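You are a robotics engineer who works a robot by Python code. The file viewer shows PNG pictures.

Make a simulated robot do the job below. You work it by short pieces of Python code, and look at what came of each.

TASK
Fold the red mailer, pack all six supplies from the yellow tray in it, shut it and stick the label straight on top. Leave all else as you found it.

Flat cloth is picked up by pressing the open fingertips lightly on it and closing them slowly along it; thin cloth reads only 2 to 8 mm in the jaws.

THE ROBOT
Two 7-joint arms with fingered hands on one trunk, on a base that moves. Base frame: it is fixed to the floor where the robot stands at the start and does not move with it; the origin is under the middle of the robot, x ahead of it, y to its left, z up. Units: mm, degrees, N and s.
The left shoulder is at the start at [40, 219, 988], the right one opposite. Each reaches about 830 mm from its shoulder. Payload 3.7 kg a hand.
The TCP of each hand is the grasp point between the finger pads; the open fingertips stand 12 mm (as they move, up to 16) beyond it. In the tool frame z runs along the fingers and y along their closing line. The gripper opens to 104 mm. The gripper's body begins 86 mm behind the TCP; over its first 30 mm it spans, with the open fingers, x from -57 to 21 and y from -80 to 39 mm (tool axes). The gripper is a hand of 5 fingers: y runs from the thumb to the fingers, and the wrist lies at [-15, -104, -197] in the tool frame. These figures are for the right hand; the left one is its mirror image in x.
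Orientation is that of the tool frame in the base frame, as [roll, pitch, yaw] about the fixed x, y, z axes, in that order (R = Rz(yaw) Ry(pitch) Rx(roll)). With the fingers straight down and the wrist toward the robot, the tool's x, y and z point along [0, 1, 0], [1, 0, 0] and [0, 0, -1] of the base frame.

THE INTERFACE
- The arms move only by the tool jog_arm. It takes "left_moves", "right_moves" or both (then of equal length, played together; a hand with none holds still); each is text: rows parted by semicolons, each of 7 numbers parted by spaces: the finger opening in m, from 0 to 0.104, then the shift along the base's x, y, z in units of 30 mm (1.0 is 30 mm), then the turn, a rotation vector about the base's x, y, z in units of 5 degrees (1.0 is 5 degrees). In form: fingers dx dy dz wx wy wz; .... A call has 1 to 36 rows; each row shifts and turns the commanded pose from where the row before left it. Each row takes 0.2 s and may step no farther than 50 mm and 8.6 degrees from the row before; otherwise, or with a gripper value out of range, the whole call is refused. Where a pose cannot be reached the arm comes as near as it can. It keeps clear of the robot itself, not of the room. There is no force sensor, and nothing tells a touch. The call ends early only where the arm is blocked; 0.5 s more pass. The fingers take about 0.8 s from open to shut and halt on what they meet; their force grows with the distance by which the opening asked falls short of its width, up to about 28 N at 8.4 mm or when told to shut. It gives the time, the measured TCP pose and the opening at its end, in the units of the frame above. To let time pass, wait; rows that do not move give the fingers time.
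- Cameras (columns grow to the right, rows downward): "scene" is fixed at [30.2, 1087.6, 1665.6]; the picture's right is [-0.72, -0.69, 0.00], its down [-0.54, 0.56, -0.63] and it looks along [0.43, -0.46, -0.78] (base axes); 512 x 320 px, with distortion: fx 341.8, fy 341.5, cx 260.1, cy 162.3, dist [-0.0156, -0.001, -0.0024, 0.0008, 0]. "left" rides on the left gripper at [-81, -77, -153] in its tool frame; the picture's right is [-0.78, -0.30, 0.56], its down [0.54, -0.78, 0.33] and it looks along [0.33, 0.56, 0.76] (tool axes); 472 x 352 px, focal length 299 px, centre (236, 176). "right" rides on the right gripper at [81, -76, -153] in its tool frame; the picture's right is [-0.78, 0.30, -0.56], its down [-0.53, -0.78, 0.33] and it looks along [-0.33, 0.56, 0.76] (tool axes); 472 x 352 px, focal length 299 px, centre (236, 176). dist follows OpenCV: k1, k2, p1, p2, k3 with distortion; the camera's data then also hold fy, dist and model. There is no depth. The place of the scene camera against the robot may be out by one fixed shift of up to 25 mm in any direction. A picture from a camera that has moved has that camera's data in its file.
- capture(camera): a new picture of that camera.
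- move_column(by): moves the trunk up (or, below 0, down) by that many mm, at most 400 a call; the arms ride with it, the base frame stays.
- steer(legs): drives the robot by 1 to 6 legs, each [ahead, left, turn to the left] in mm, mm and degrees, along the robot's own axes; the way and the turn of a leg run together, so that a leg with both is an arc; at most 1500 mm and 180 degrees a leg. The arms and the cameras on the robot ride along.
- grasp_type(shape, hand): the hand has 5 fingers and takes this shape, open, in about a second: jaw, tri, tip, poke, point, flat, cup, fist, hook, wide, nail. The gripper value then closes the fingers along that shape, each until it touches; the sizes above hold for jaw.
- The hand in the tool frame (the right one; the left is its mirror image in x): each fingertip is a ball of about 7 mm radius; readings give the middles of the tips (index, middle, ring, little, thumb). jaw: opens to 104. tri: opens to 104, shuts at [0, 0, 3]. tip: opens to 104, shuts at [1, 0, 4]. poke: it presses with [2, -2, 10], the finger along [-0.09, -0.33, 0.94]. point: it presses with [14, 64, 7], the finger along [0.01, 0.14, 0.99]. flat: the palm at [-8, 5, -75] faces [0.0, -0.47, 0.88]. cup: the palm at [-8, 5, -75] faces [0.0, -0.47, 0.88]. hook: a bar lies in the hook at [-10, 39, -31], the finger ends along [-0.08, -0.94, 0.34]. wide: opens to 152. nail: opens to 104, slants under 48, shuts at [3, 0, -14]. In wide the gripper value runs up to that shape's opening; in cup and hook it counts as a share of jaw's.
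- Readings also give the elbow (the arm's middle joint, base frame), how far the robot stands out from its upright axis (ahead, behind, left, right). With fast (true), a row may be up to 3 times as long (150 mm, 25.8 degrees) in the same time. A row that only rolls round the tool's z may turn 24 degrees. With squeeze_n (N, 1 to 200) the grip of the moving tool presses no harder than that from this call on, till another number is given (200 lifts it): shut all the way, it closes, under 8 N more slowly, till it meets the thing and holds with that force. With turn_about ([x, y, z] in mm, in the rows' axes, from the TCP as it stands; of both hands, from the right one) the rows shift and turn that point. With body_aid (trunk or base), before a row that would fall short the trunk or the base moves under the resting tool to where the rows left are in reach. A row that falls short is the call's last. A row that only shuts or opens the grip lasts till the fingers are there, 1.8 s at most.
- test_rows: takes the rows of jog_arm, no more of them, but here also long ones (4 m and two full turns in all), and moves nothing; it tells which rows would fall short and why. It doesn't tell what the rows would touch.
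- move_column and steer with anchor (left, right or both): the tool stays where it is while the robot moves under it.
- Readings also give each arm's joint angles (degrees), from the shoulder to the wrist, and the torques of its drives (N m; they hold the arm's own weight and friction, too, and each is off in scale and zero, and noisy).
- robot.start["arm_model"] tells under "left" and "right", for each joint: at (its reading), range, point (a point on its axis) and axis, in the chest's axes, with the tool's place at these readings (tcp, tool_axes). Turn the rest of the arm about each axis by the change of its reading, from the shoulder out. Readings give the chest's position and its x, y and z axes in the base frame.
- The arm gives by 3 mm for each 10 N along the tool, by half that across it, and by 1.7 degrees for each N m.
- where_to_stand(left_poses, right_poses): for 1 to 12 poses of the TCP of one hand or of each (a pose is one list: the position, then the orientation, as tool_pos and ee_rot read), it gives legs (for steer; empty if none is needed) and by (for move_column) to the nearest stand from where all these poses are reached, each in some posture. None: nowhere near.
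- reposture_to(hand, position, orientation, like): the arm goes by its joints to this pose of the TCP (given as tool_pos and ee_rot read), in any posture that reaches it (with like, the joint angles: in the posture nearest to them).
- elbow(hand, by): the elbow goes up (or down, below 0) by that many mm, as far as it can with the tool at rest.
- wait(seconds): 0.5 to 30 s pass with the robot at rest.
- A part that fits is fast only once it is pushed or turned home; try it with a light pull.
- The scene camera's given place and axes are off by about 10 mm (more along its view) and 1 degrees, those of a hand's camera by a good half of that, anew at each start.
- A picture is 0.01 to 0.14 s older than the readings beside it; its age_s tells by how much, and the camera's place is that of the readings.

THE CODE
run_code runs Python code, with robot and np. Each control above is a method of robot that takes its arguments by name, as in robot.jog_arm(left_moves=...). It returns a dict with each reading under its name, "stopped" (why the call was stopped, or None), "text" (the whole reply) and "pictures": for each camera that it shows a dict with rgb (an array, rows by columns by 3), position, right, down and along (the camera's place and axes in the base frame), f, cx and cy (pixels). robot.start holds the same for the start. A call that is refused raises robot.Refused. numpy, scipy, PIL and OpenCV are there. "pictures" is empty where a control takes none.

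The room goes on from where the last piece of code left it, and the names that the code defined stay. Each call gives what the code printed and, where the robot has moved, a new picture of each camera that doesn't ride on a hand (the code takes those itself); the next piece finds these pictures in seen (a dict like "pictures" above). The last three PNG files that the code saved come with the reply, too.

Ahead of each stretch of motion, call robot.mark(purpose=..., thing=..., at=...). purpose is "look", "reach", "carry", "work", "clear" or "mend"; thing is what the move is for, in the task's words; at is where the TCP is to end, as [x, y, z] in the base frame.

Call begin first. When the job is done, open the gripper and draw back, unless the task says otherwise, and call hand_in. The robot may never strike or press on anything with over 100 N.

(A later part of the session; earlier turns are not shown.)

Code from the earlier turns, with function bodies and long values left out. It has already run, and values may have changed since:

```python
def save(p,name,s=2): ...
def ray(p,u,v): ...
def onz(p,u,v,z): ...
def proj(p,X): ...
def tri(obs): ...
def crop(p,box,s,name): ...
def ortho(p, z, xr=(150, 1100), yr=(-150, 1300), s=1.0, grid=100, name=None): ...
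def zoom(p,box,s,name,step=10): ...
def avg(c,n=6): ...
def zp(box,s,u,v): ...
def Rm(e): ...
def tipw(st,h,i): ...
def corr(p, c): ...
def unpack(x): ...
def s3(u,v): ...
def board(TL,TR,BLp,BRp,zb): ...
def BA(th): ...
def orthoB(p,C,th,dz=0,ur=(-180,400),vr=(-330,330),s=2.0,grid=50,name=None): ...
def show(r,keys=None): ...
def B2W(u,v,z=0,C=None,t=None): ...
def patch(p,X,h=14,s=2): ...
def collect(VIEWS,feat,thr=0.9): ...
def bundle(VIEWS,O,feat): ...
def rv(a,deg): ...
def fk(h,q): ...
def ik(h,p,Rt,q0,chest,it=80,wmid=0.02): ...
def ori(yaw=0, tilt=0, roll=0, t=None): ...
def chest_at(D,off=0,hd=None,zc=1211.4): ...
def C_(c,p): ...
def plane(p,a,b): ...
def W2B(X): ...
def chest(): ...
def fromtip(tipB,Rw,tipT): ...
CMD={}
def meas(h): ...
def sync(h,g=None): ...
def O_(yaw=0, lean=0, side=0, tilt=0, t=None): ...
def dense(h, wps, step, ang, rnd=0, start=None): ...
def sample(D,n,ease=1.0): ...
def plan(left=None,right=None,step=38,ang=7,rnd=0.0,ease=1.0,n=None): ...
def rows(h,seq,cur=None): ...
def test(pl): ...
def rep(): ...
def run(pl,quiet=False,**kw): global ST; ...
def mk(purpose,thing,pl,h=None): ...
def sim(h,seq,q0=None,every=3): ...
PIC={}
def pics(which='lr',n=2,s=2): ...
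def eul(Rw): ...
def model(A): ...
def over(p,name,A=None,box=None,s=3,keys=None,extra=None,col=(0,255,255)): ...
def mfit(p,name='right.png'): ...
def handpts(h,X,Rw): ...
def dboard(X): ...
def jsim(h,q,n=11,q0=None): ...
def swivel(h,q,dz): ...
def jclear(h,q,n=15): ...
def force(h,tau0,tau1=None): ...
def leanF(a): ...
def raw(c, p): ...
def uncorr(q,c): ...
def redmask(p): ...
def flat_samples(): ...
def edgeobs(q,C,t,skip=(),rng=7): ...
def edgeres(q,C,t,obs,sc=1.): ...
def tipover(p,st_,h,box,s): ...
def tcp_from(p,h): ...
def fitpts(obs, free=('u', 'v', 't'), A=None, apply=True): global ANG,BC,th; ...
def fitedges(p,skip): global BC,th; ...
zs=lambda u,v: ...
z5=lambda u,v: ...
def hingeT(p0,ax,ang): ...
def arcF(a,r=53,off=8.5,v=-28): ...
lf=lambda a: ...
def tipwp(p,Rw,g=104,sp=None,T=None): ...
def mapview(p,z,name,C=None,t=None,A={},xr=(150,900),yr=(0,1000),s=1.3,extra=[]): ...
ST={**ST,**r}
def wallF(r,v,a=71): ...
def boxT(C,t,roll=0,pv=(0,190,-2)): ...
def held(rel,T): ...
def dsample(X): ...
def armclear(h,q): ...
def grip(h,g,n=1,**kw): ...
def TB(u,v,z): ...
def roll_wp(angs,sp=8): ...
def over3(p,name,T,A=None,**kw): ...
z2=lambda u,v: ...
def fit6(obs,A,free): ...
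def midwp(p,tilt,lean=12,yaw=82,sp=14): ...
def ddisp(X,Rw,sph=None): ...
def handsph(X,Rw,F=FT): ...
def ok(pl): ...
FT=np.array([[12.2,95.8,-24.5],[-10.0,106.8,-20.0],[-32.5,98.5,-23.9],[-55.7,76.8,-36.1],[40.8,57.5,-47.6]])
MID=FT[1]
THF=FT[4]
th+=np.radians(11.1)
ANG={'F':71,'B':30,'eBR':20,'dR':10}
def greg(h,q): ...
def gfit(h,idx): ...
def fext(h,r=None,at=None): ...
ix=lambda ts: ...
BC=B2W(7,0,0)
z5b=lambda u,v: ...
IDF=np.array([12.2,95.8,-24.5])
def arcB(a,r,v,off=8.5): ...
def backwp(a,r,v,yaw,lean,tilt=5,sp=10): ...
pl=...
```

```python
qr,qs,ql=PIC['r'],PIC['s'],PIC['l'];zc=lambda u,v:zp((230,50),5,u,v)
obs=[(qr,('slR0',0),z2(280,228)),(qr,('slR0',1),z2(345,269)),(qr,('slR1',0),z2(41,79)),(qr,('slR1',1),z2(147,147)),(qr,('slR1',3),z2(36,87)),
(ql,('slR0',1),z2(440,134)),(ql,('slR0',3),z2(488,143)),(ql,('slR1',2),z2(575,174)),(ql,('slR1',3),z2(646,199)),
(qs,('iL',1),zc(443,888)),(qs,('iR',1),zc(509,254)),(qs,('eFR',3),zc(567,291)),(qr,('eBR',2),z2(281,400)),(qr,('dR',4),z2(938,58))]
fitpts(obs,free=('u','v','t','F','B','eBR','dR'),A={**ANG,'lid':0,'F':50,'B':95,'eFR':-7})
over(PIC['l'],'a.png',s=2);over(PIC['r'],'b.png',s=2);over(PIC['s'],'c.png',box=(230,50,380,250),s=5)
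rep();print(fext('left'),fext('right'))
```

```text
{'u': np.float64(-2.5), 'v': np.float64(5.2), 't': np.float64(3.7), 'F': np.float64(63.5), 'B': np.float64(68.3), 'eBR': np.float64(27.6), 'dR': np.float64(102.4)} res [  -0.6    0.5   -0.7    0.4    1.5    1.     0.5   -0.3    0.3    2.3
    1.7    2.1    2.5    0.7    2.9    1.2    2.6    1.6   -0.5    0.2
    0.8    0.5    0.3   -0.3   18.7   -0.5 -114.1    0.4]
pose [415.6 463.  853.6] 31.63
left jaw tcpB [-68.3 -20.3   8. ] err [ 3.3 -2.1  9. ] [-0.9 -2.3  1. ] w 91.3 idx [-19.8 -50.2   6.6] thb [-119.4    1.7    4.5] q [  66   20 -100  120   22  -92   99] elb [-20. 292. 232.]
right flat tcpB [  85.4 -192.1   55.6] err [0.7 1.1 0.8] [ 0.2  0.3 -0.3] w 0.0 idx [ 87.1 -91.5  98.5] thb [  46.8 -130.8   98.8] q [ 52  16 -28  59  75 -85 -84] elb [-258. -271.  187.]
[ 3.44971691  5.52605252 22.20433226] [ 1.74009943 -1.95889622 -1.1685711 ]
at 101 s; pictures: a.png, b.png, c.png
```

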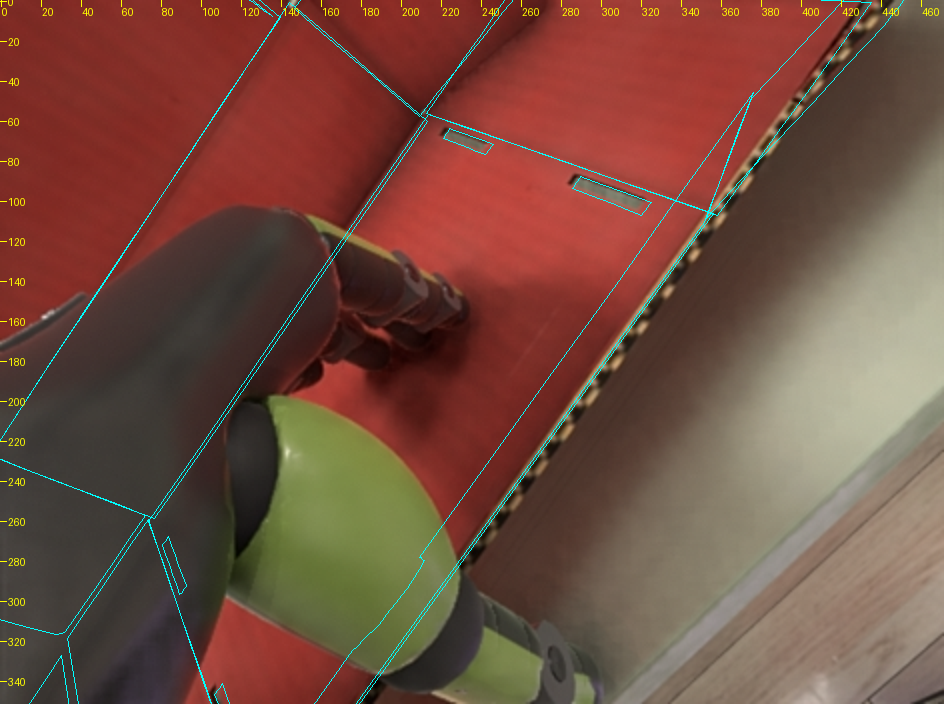

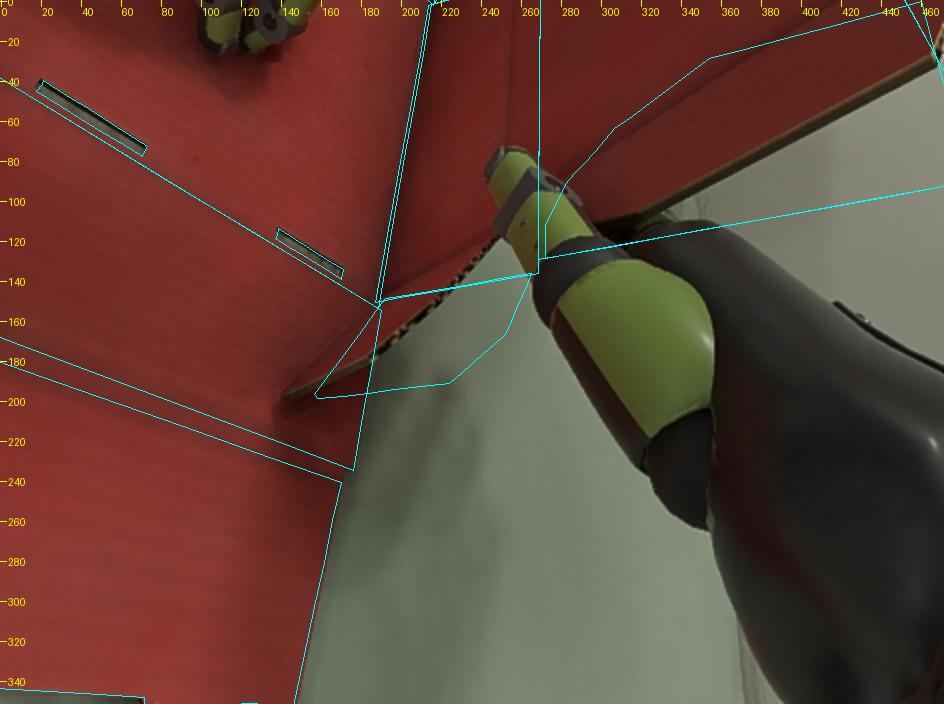

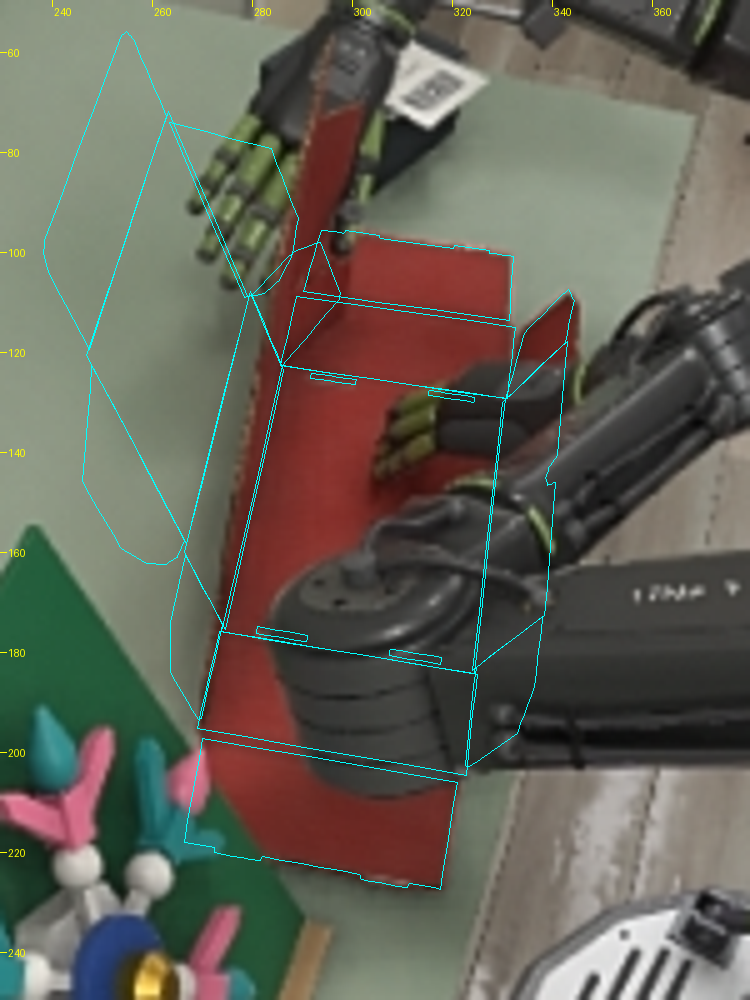

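```python
obs2=obs[:-1]+[(qs,('dR',5),zc(362,102))]
fitpts(obs2,free=('u','v','t','F','B','eBR','dR'),A={**ANG,'lid':0,'F':60,'B':92,'eFR':-7,'dR':25})
over(PIC['l'],'a.png',s=2);over(PIC['r'],'b.png',s=2);over(PIC['s'],'c.png',box=(230,50,380,250),s=5)
rep()
```

```text
{'u': np.float64(-0.4), 'v': np.float64(0.2), 't': np.float64(0.3), 'F': np.float64(62.8), 'B': np.float64(91.1), 'eBR': np.float64(28.5), 'dR': np.float64(24.8)} res [-0.3  0.3 -0.5  0.1  1.6  1.2  0.7 -0.2  0.5  2.6  1.3  2.4  2.2  0.9
  2.7  1.2  2.5  1.4  0.1  0.3  0.6  0.4  0.2 -0.3  0.  -0.   0.  -0.1]
pose [415.2 462.9 853.6] 31.89
left jaw tcpB [-68.1 -20.1   8. ] err [ 3.3 -2.1  9. ] [-0.9 -2.3  1. ] w 91.3 idx [-19.7 -50.3   6.6] thb [-119.1    2.1    4.5] q [  66   20 -100  120   22  -92   99] elb [-18. 292. 232.]
right flat tcpB [  84.9 -192.7   55.6] err [0.7 1.1 0.8] [ 0.2  0.3 -0.3] w 0.0 idx [ 87.  -92.1  98.5] thb [  46.5 -131.2   98.8] q [ 52  16 -28  59  75 -85 -84] elb [-259. -270.  187.]
at 101 s; pictures: a.png, b.png, c.png
```

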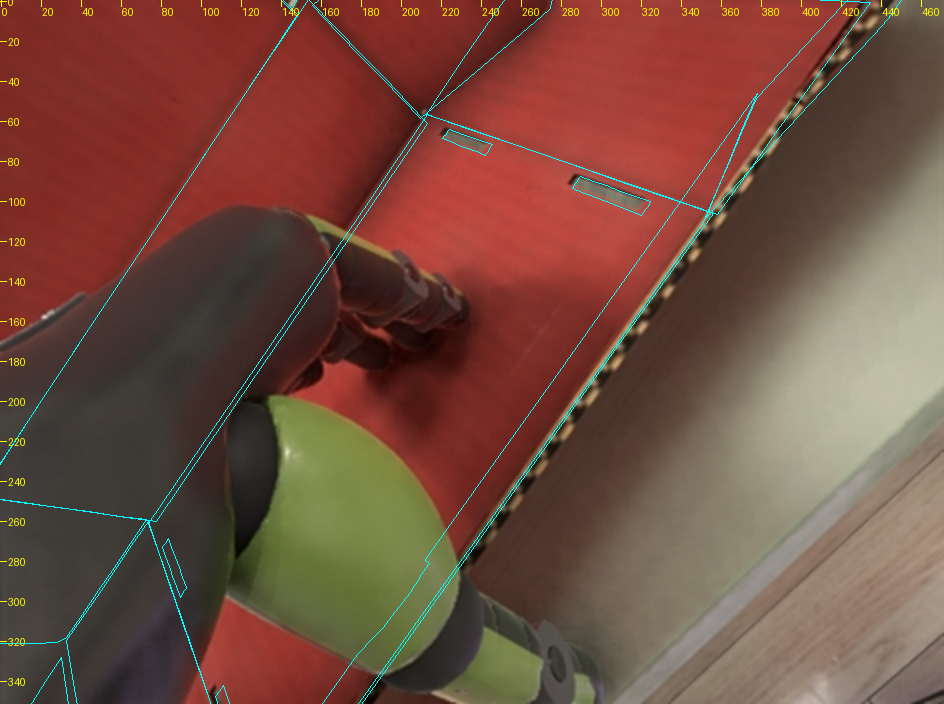

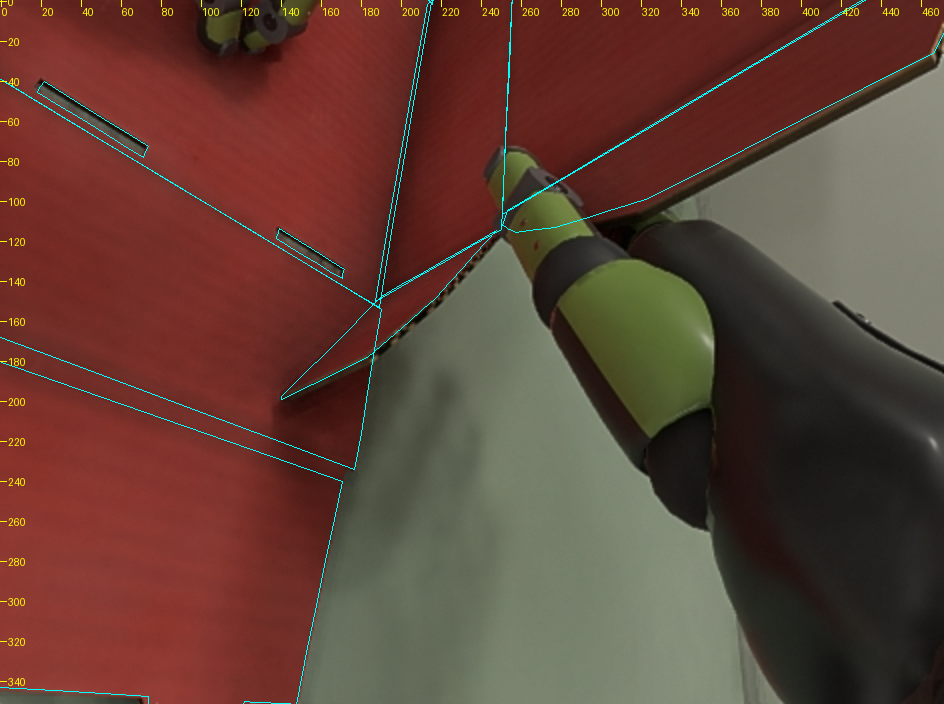

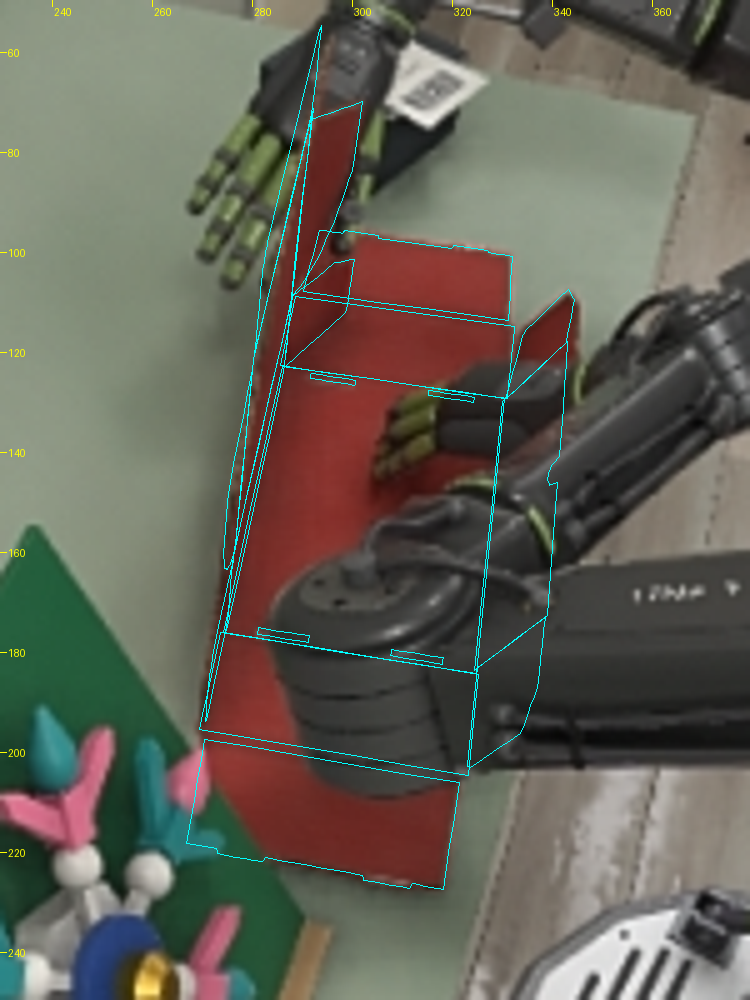

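```python
print(IDF,THF,MID,FT)
ANG['F']=48;ANG['eFR']=5
c,A=chest();q=np.array(ST['left_joint angles']);x,Rr,ps,_=fk('left',q);P=ps@A.T+c
print([W2B(p).round() for p in P])
def lidpts(a,keys=('B','lid','tuck','dL','dR')):
    M=model({**ANG,'B':a});out=[]
    for k in keys:
        X=M[k];X=np.vstack([X,X[:1]]);out+=[np.linspace(p,q_,12) for p,q_ in zip(X[:-1],X[1:])]
    return np.vstack(out)
fa=np.array([W2B(p) for p in np.linspace(P[3],P[5],30)])
for a in(110,115,120,125,130,135):
    L=lidpts(a);print(a,np.linalg.norm(L[:,None]-fa[None],axis=2).min().round())
pl=plan(right=[backwp(a,r,-96,82,l,4,10) for a,r,l in((100,90,18),(110,80,18),(120,72,20),(130,68,22),(140,66,26),(150,66,30))],rnd=.4)
test(pl);sim('right',pl['right'])
```

```text
[ 12.2  95.8 -24.5] [ 40.8  57.5 -47.6] [-10.  106.8 -20. ] [[ 12.2  95.8 -24.5]
 [-10.  106.8 -20. ]
 [-32.5  98.5 -23.9]
 [-55.7  76.8 -36.1]
 [ 40.8  57.5 -47.6]]
[array([-333.,  240.,  359.]), array([-308.,  304.,  359.]), array([-220.,  306.,  323.]), array([-17., 290., 233.]), array([-54., 203., 217.]), array([-164.,   38.,  202.]), array([-133.,   23.,  160.])]
110 95.0
115 81.0
120 60.0
125 40.0
130 20.0
135 10.0
TEST 9 every row is in reach
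right fingertips at the last pose, as now bent (base frame): [[487.0, 396.0, 892.0], [502.0, 414.0, 901.0], [522.0, 413.0, 915.0], [545.0, 397.0, 933.0], [473.0, 344.0, 893.0]]
   0 [ 54  20 -36  61  82 -81 -85] e0 elb [-266. -287.  192.] wr [  23. -311.  237.]
   3 [ 53  27 -46  68  91 -74 -88] e0 elb [-291. -314.  196.] wr [   2. -310.  223.]
   6 [ 47  32 -45  76  92 -67 -92] e0 elb [-326. -325.  177.] wr [ -33. -310.  194.]
   8 [ 41  34 -42  80  91 -62 -96] e0 elb [-351. -326.  161.] wr [ -58. -310.  175.]
at 103 s; pictures: scene
```

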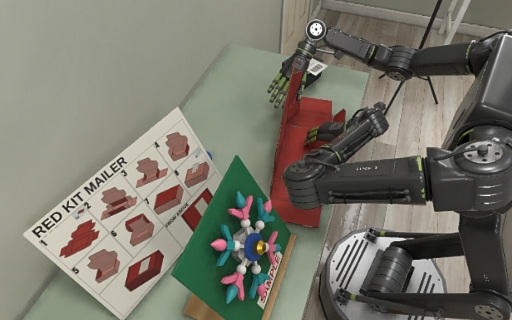

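```python
pl=plan(right=[backwp(a,r,-95,82,l,4,8) for a,r,l in((100,90,18),(108,82,18),(114,77,19))],rnd=.4)
ok(pl);mk('work','back wall of the red mailer',pl);run(pl);print(fext('left'),fext('right'));pics('lrs')
```

```text
t 106.8
left jaw tcpB [-68.3 -19.8   9.2] err [ 3.  -1.8 10.2] [-1.4 -2.6  0.3] w 93.7 idx [-20.3 -50.6   8.3] thb [-118.4    4.9    4.3] q [  66   21 -100  120   22  -92   99] elb [-16. 294. 232.]
right flat tcpB [  66.1 -190.5   48.1] err [ 3.9 -0.9  5.6] [ 2.1  0.6 -1.6] w 96.2 idx [ 66.2 -94.9  88.5] thb [  21.2 -132.8   88.5] q [ 47  19 -26  67  77 -85 -89] elb [-283. -275.  163.]
[ 1.4837442   6.09141355 24.81951365] [ 4.35135415 -6.71109513 13.77182601]
at 109 s; pictures: scene, left.png, right.png, scene.png
```

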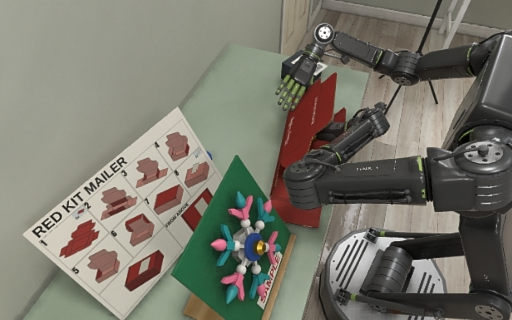

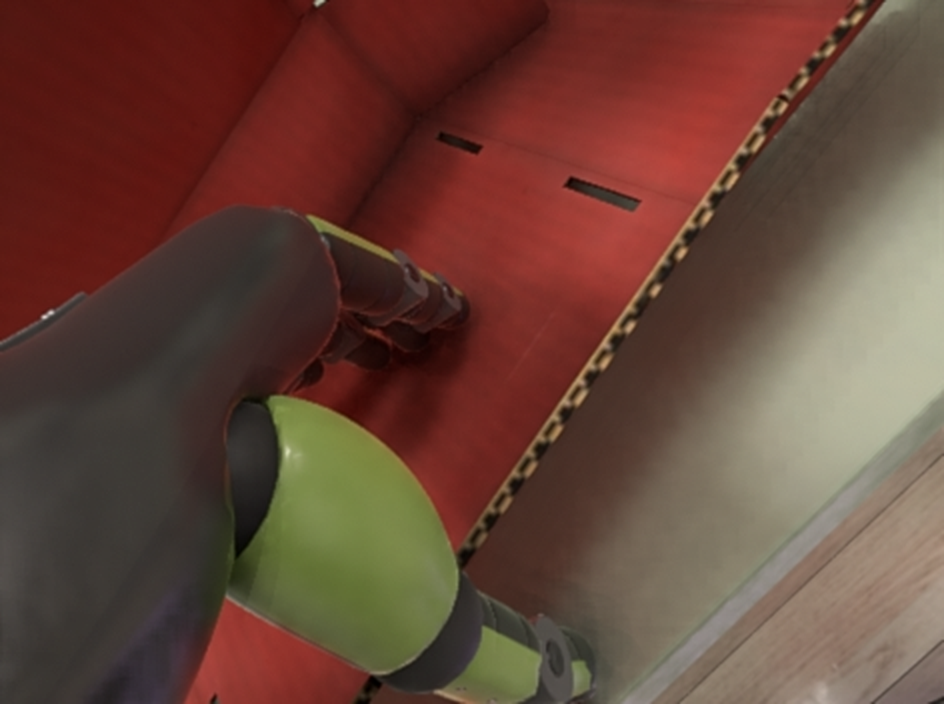

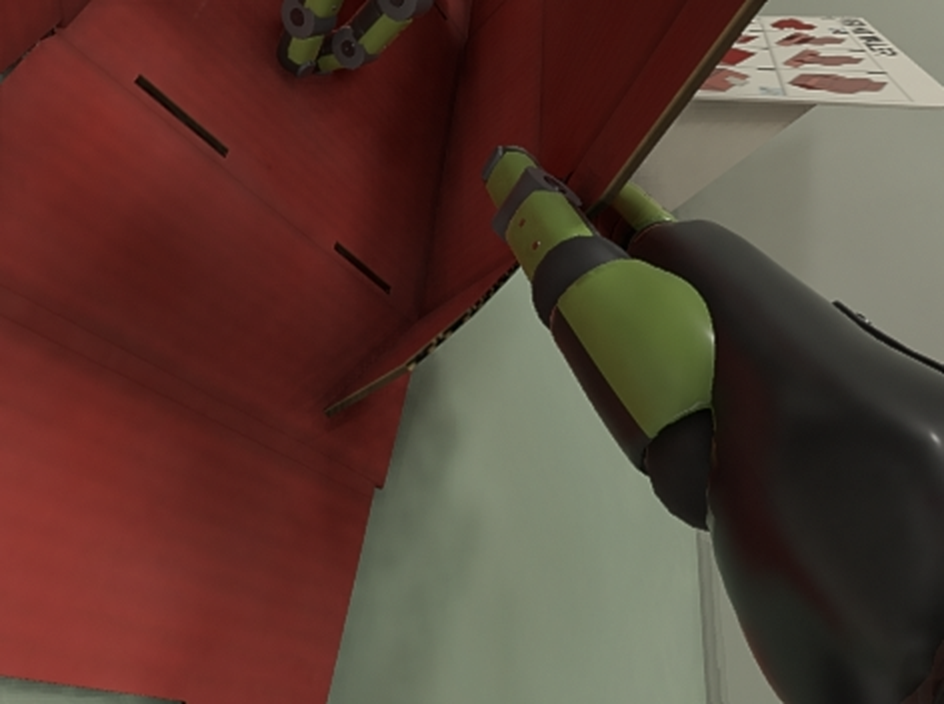

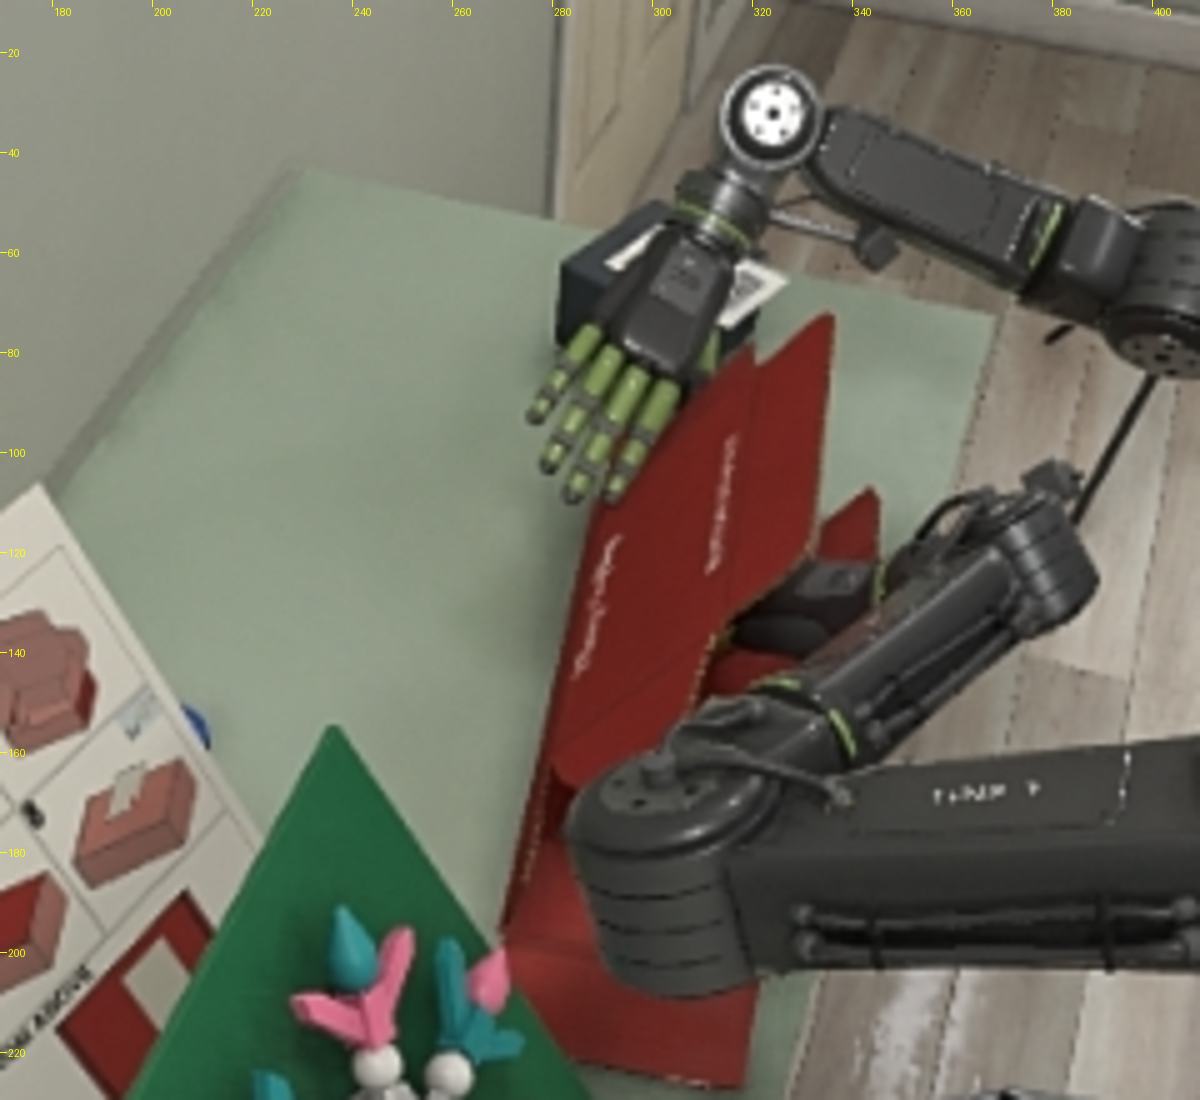

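```python
qr,qs,ql=PIC['r'],PIC['s'],PIC['l']
obs=[(qs,('dR',5),zs(753,347)),(qs,('tuck',1),zs(833,320)),(qs,('dL',4),zs(552,765)),(qr,('eBR',2),z2(326,413)),(qr,('B',1),z2(519,263)),(ql,('B',1),z2(316,6)),(ql,('eBR',2),z2(549,17))]
A0=dict(ANG)
fitpts(obs,free=('B','lid','eBR','dR'),A={**ANG,'B':105,'lid':10})
over(PIC['l'],'a.png',s=2);over(PIC['r'],'b.png',s=2);over(PIC['s'],'c.png',box=(230,50,380,250),s=5)
```

```text
{'B': np.float64(94.3), 'lid': np.float64(31.9), 'eBR': np.float64(27.5), 'dR': np.float64(12.5)} res [-0.8  0.8 -1.9  0.3  9.8  3.7 -1.3  0.5 11.1 -1.4 -0.6  1.6  2.5 -3.2]
pose [415.2 462.9 853.6] 31.89
at 109 s; pictures: a.png, b.png, c.png
```

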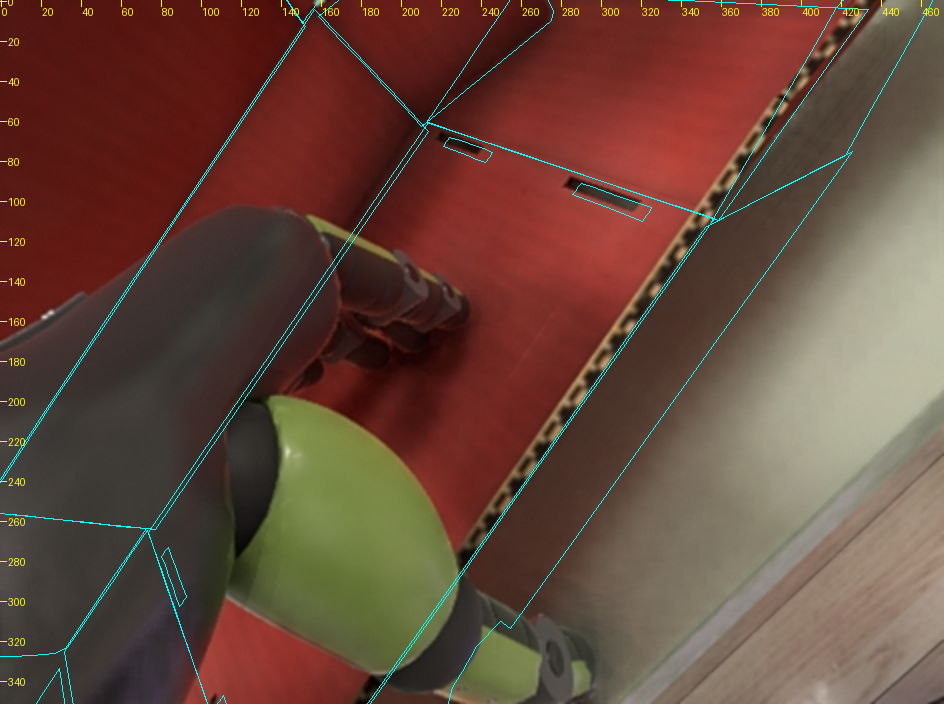

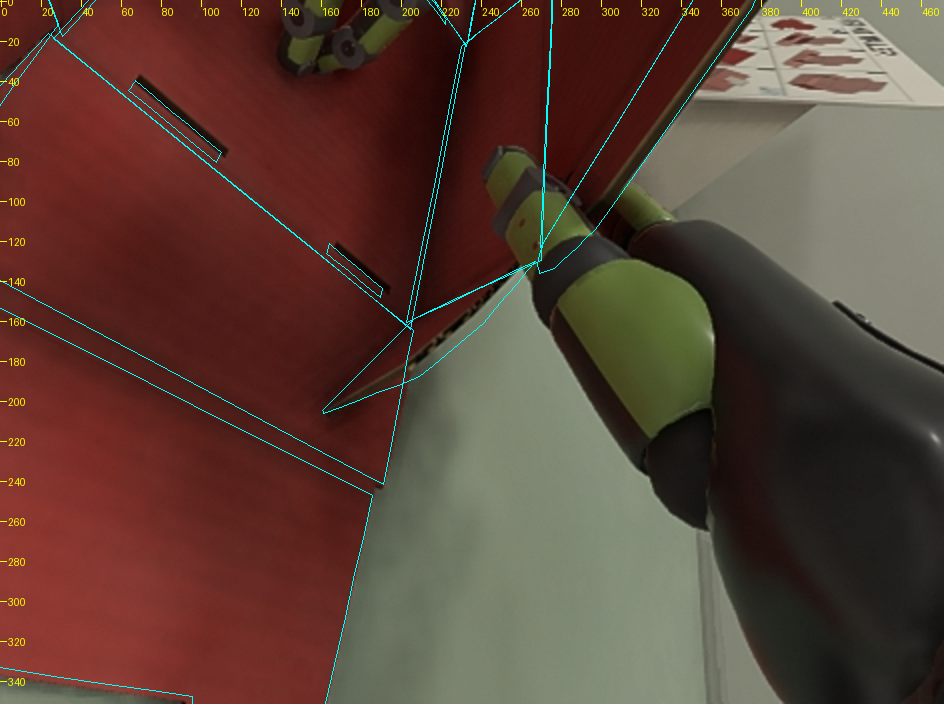

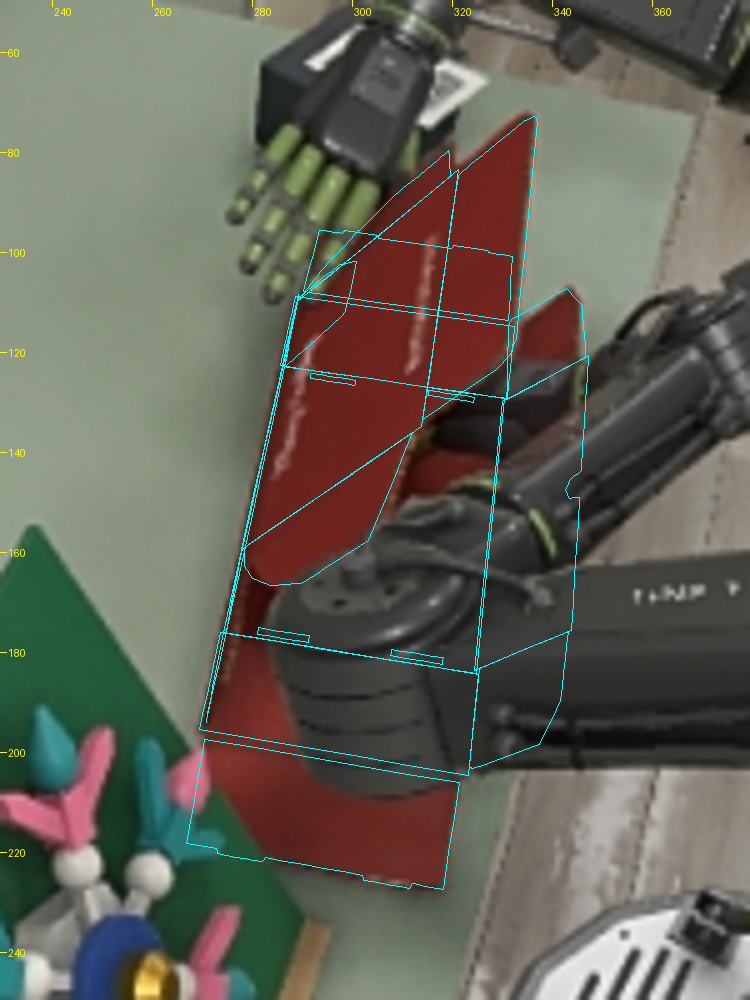

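```python
def propwp(b,r=55,v=-85,yaw=92,lean=14,sp=8,lift=True):
    x=np.radians(b);h=max(0,34*np.sin(x)-4.5*np.cos(x))*lift;Rw=O_(yaw,lean,tilt=4)
    return (B2W(76.5-r*np.sin(x)+8.5*np.cos(x),v,h-1.5+r*np.cos(x)+8.5*np.sin(x))-Rw@IDF,Rw,104,sp)
W=[backwp(100,92,-95,83,18,4,12),backwp(86,84,-93,86,17,4,14),backwp(80,60,-87,91,15,4,14),propwp(0),propwp(10),propwp(20),propwp(28)]
pl=plan(right=W,rnd=.4);test(pl);sim('right',pl['right'])
print([ddisp(p,R_) for p,R_,g in pl['right']])
for w in W: print([W2B(w[0]+w[1]@x).round() for x in (FT[0],np.array([8,27,-63.]),FT[3],FT[4],np.array([30,10,-78.]))])
```

```text
TEST 12 every row is in reach
right fingertips at the last pose, as now bent (base frame): [[510.0, 424.0, 916.0], [524.0, 445.0, 918.0], [545.0, 450.0, 927.0], [574.0, 441.0, 943.0], [506.0, 371.0, 930.0]]
   0 [ 50  22 -35  67  82 -80 -89] e0 elb [-285. -293.  178.] wr [   4. -309.  226.]
   3 [ 61  20 -48  53  92 -78 -94] e0 elb [-247. -291.  223.] wr [  45. -307.  238.]
   6 [  67   10  -52   31   93  -82 -108] e0 elb [-205. -248.  248.] wr [  82. -298.  217.]
   9 [  64   16  -54   44   95  -81 -102] e0 elb [-228. -274.  234.] wr [  64. -296.  221.]
   11 [ 63  19 -56  50  96 -81 -99] e0 elb [-240. -288.  231.] wr [  53. -296.  225.]
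[77, 86, 90, 87, 78, 69, 64, 64, 67, 71, 76, 78]
[array([ 69., -95.,  91.]), array([  54., -166.,  121.]), array([ 128., -123.,  120.]), array([  31., -131.,  100.]), array([  27., -181.,  127.])]
[array([ 91., -93.,  82.]), array([  80., -164.,  114.]), array([ 151., -117.,  111.]), array([  55., -131.,   92.]), array([  54., -181.,  120.])]
[array([ 95., -87.,  56.]), array([  92., -158.,   90.]), array([ 159., -106.,   84.]), array([  63., -127.,   69.]), array([  67., -177.,   98.])]
[array([ 85., -85.,  54.]), array([  83., -156.,   88.]), array([ 149., -102.,   80.]), array([  54., -126.,   67.]), array([  59., -175.,   96.])]
[array([ 75., -85.,  56.]), array([  74., -156.,   90.]), array([ 139., -102.,   82.]), array([  44., -126.,   69.]), array([  50., -175.,   98.])]
[array([ 66., -85.,  60.]), array([  64., -156.,   95.]), array([ 130., -102.,   87.]), array([  34., -126.,   74.]), array([  40., -175.,  103.])]
[array([ 58., -85.,  63.]), array([  57., -156.,   97.]), array([ 122., -102.,   90.]), array([  27., -126.,   76.]), array([  32., -175.,  105.])]
at 111 s; pictures: scene
```

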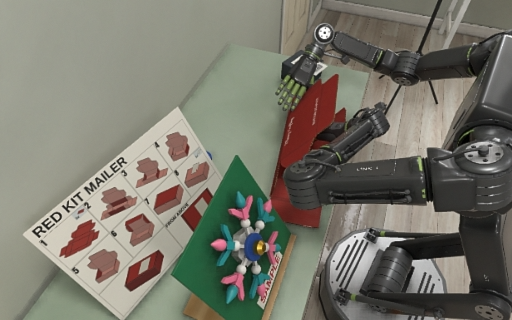

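```python
W=[backwp(100,92,-95,83,18,4,12),backwp(86,84,-93,86,17,4,14),backwp(82,60,-87,91,15,4,14),propwp(0,56),propwp(10,56),propwp(22,56)]
pl=plan(right=W,rnd=.4);ok(pl);mk('mend','back wall of the red mailer',pl);run(pl);print(fext('left'),fext('right'));pics('lrs')
```

```text
t 116.1
left jaw tcpB [-69.  -20.    8.9] err [ 2.3 -2.   9.9] [-1.6 -2.4  0.1] w 90.8 idx [-21.1 -50.9   8. ] thb [-119.3    3.7    4.9] q [  66   21 -100  120   22  -92   99] elb [-16. 294. 232.]
right flat tcpB [  90.8 -176.1   37.5] err [4.9 2.3 1.8] [-0.   0.3 -1.2] w 0.0 idx [ 75.  -82.1  65.8] thb [  42.7 -122.6   78. ] q [  58   11  -32   47   74  -90 -100] elb [-231. -249.  207.]
[-0.36392085  3.44840527 23.6739835 ] [ 7.14468338 -1.02490689 -1.93594224]
at 118 s; pictures: scene, left.png, right.png, scene.png
```

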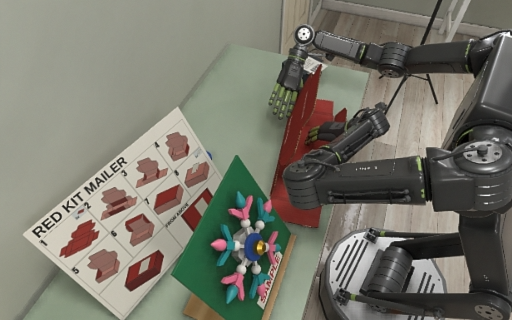

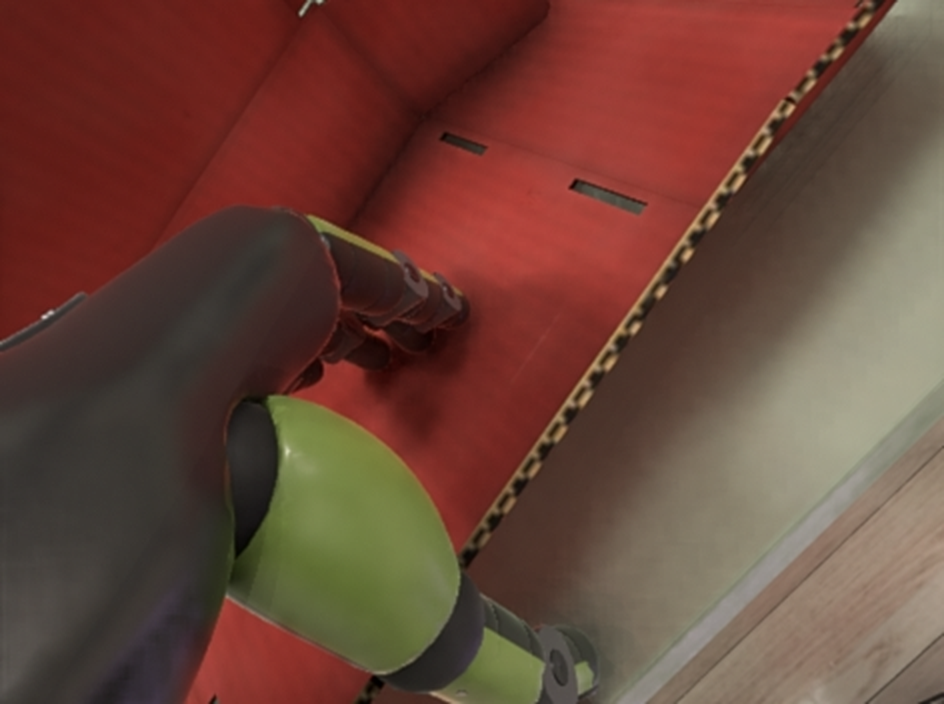

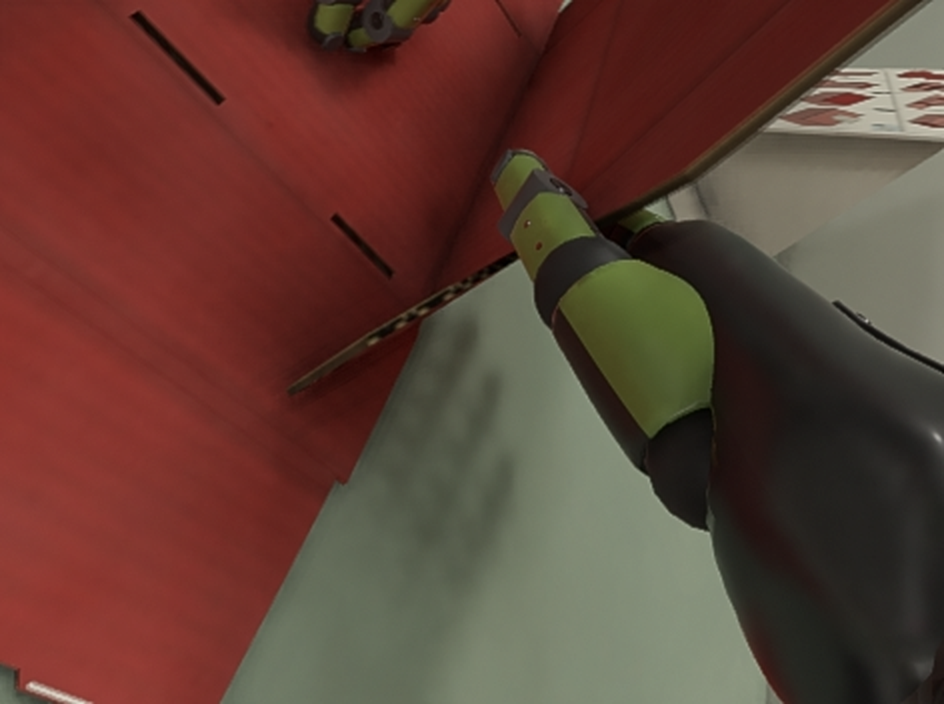

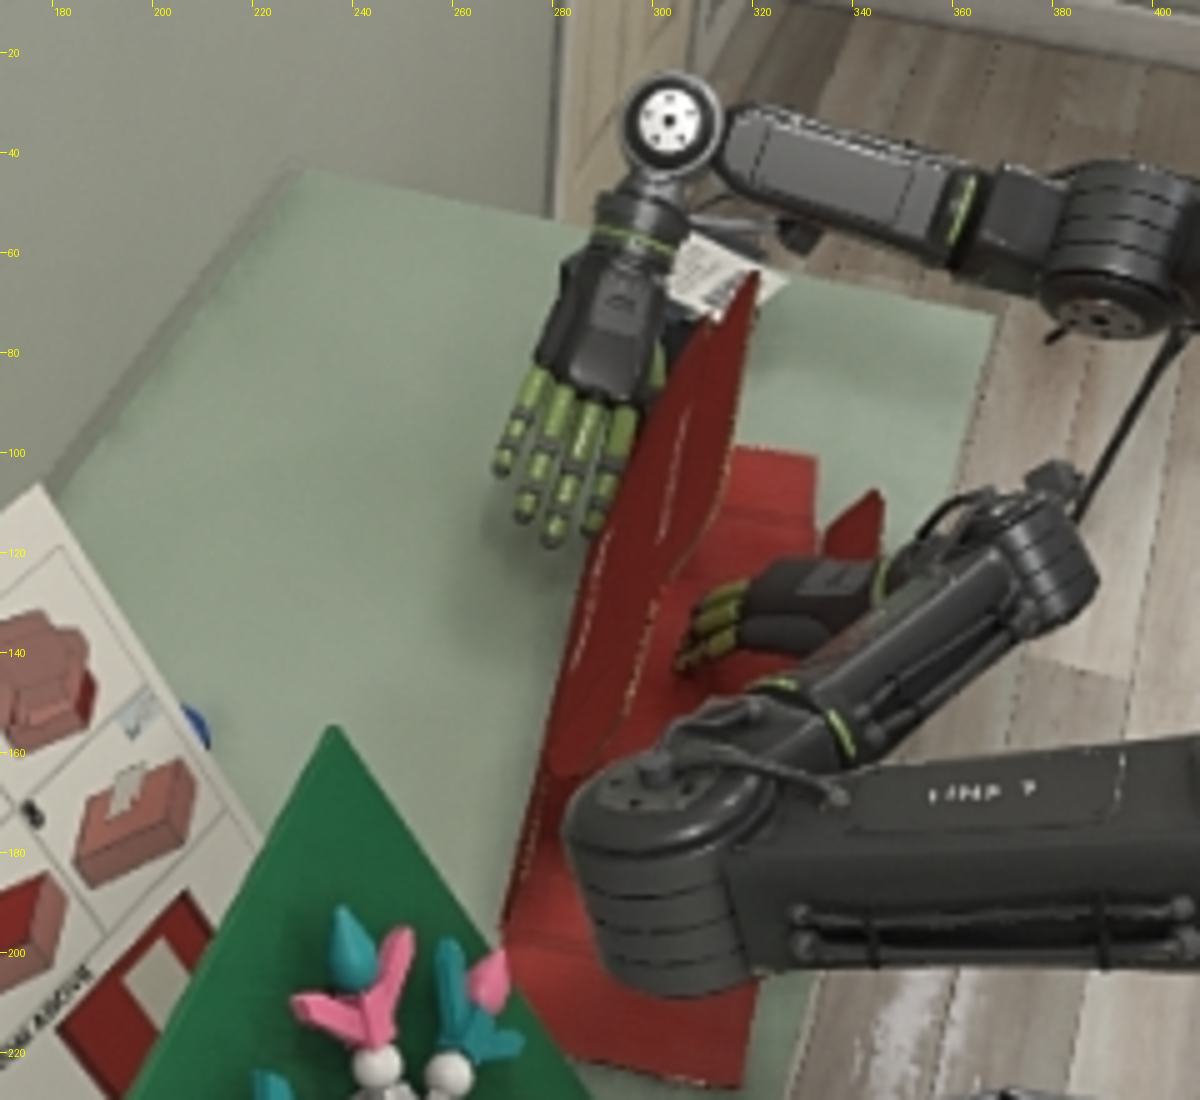

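```python
c=CMD['right'];d=lambda u,v,z:BA(th)@np.array([u,v,z],float)
pl=plan(right=[(c[0]+d(-16,3,-1),c[1],104,5)]);mk('work','back wall of the red mailer',pl);run(pl);print(fext('left'),fext('right'));pics('lrs')
```

```text
t 119.9
left jaw tcpB [-70.5 -21.1  11.6] err [ 0.8 -3.1 12.6] [-1.9 -2.9 -0.3] w 91.2 idx [-22.8 -52.3  11.2] thb [-121.     2.6    7.6] q [  66   21 -101  121   21  -92   99] elb [-19. 296. 230.]
right flat tcpB [  76.9 -174.8   38.3] err [6.9 0.5 3.6] [ 0.9  0.6 -2.6] w 96.2 idx [ 63.3 -81.   67.9] thb [  30.2 -119.6   81.5] q [ 54  13 -31  54  75 -91 -96] elb [-243. -258.  191.]
[-3.75310107  6.10566777 30.80552777] [10.34061286 -4.71438805  5.83873826]
at 122 s; pictures: scene, left.png, right.png, scene.png
```

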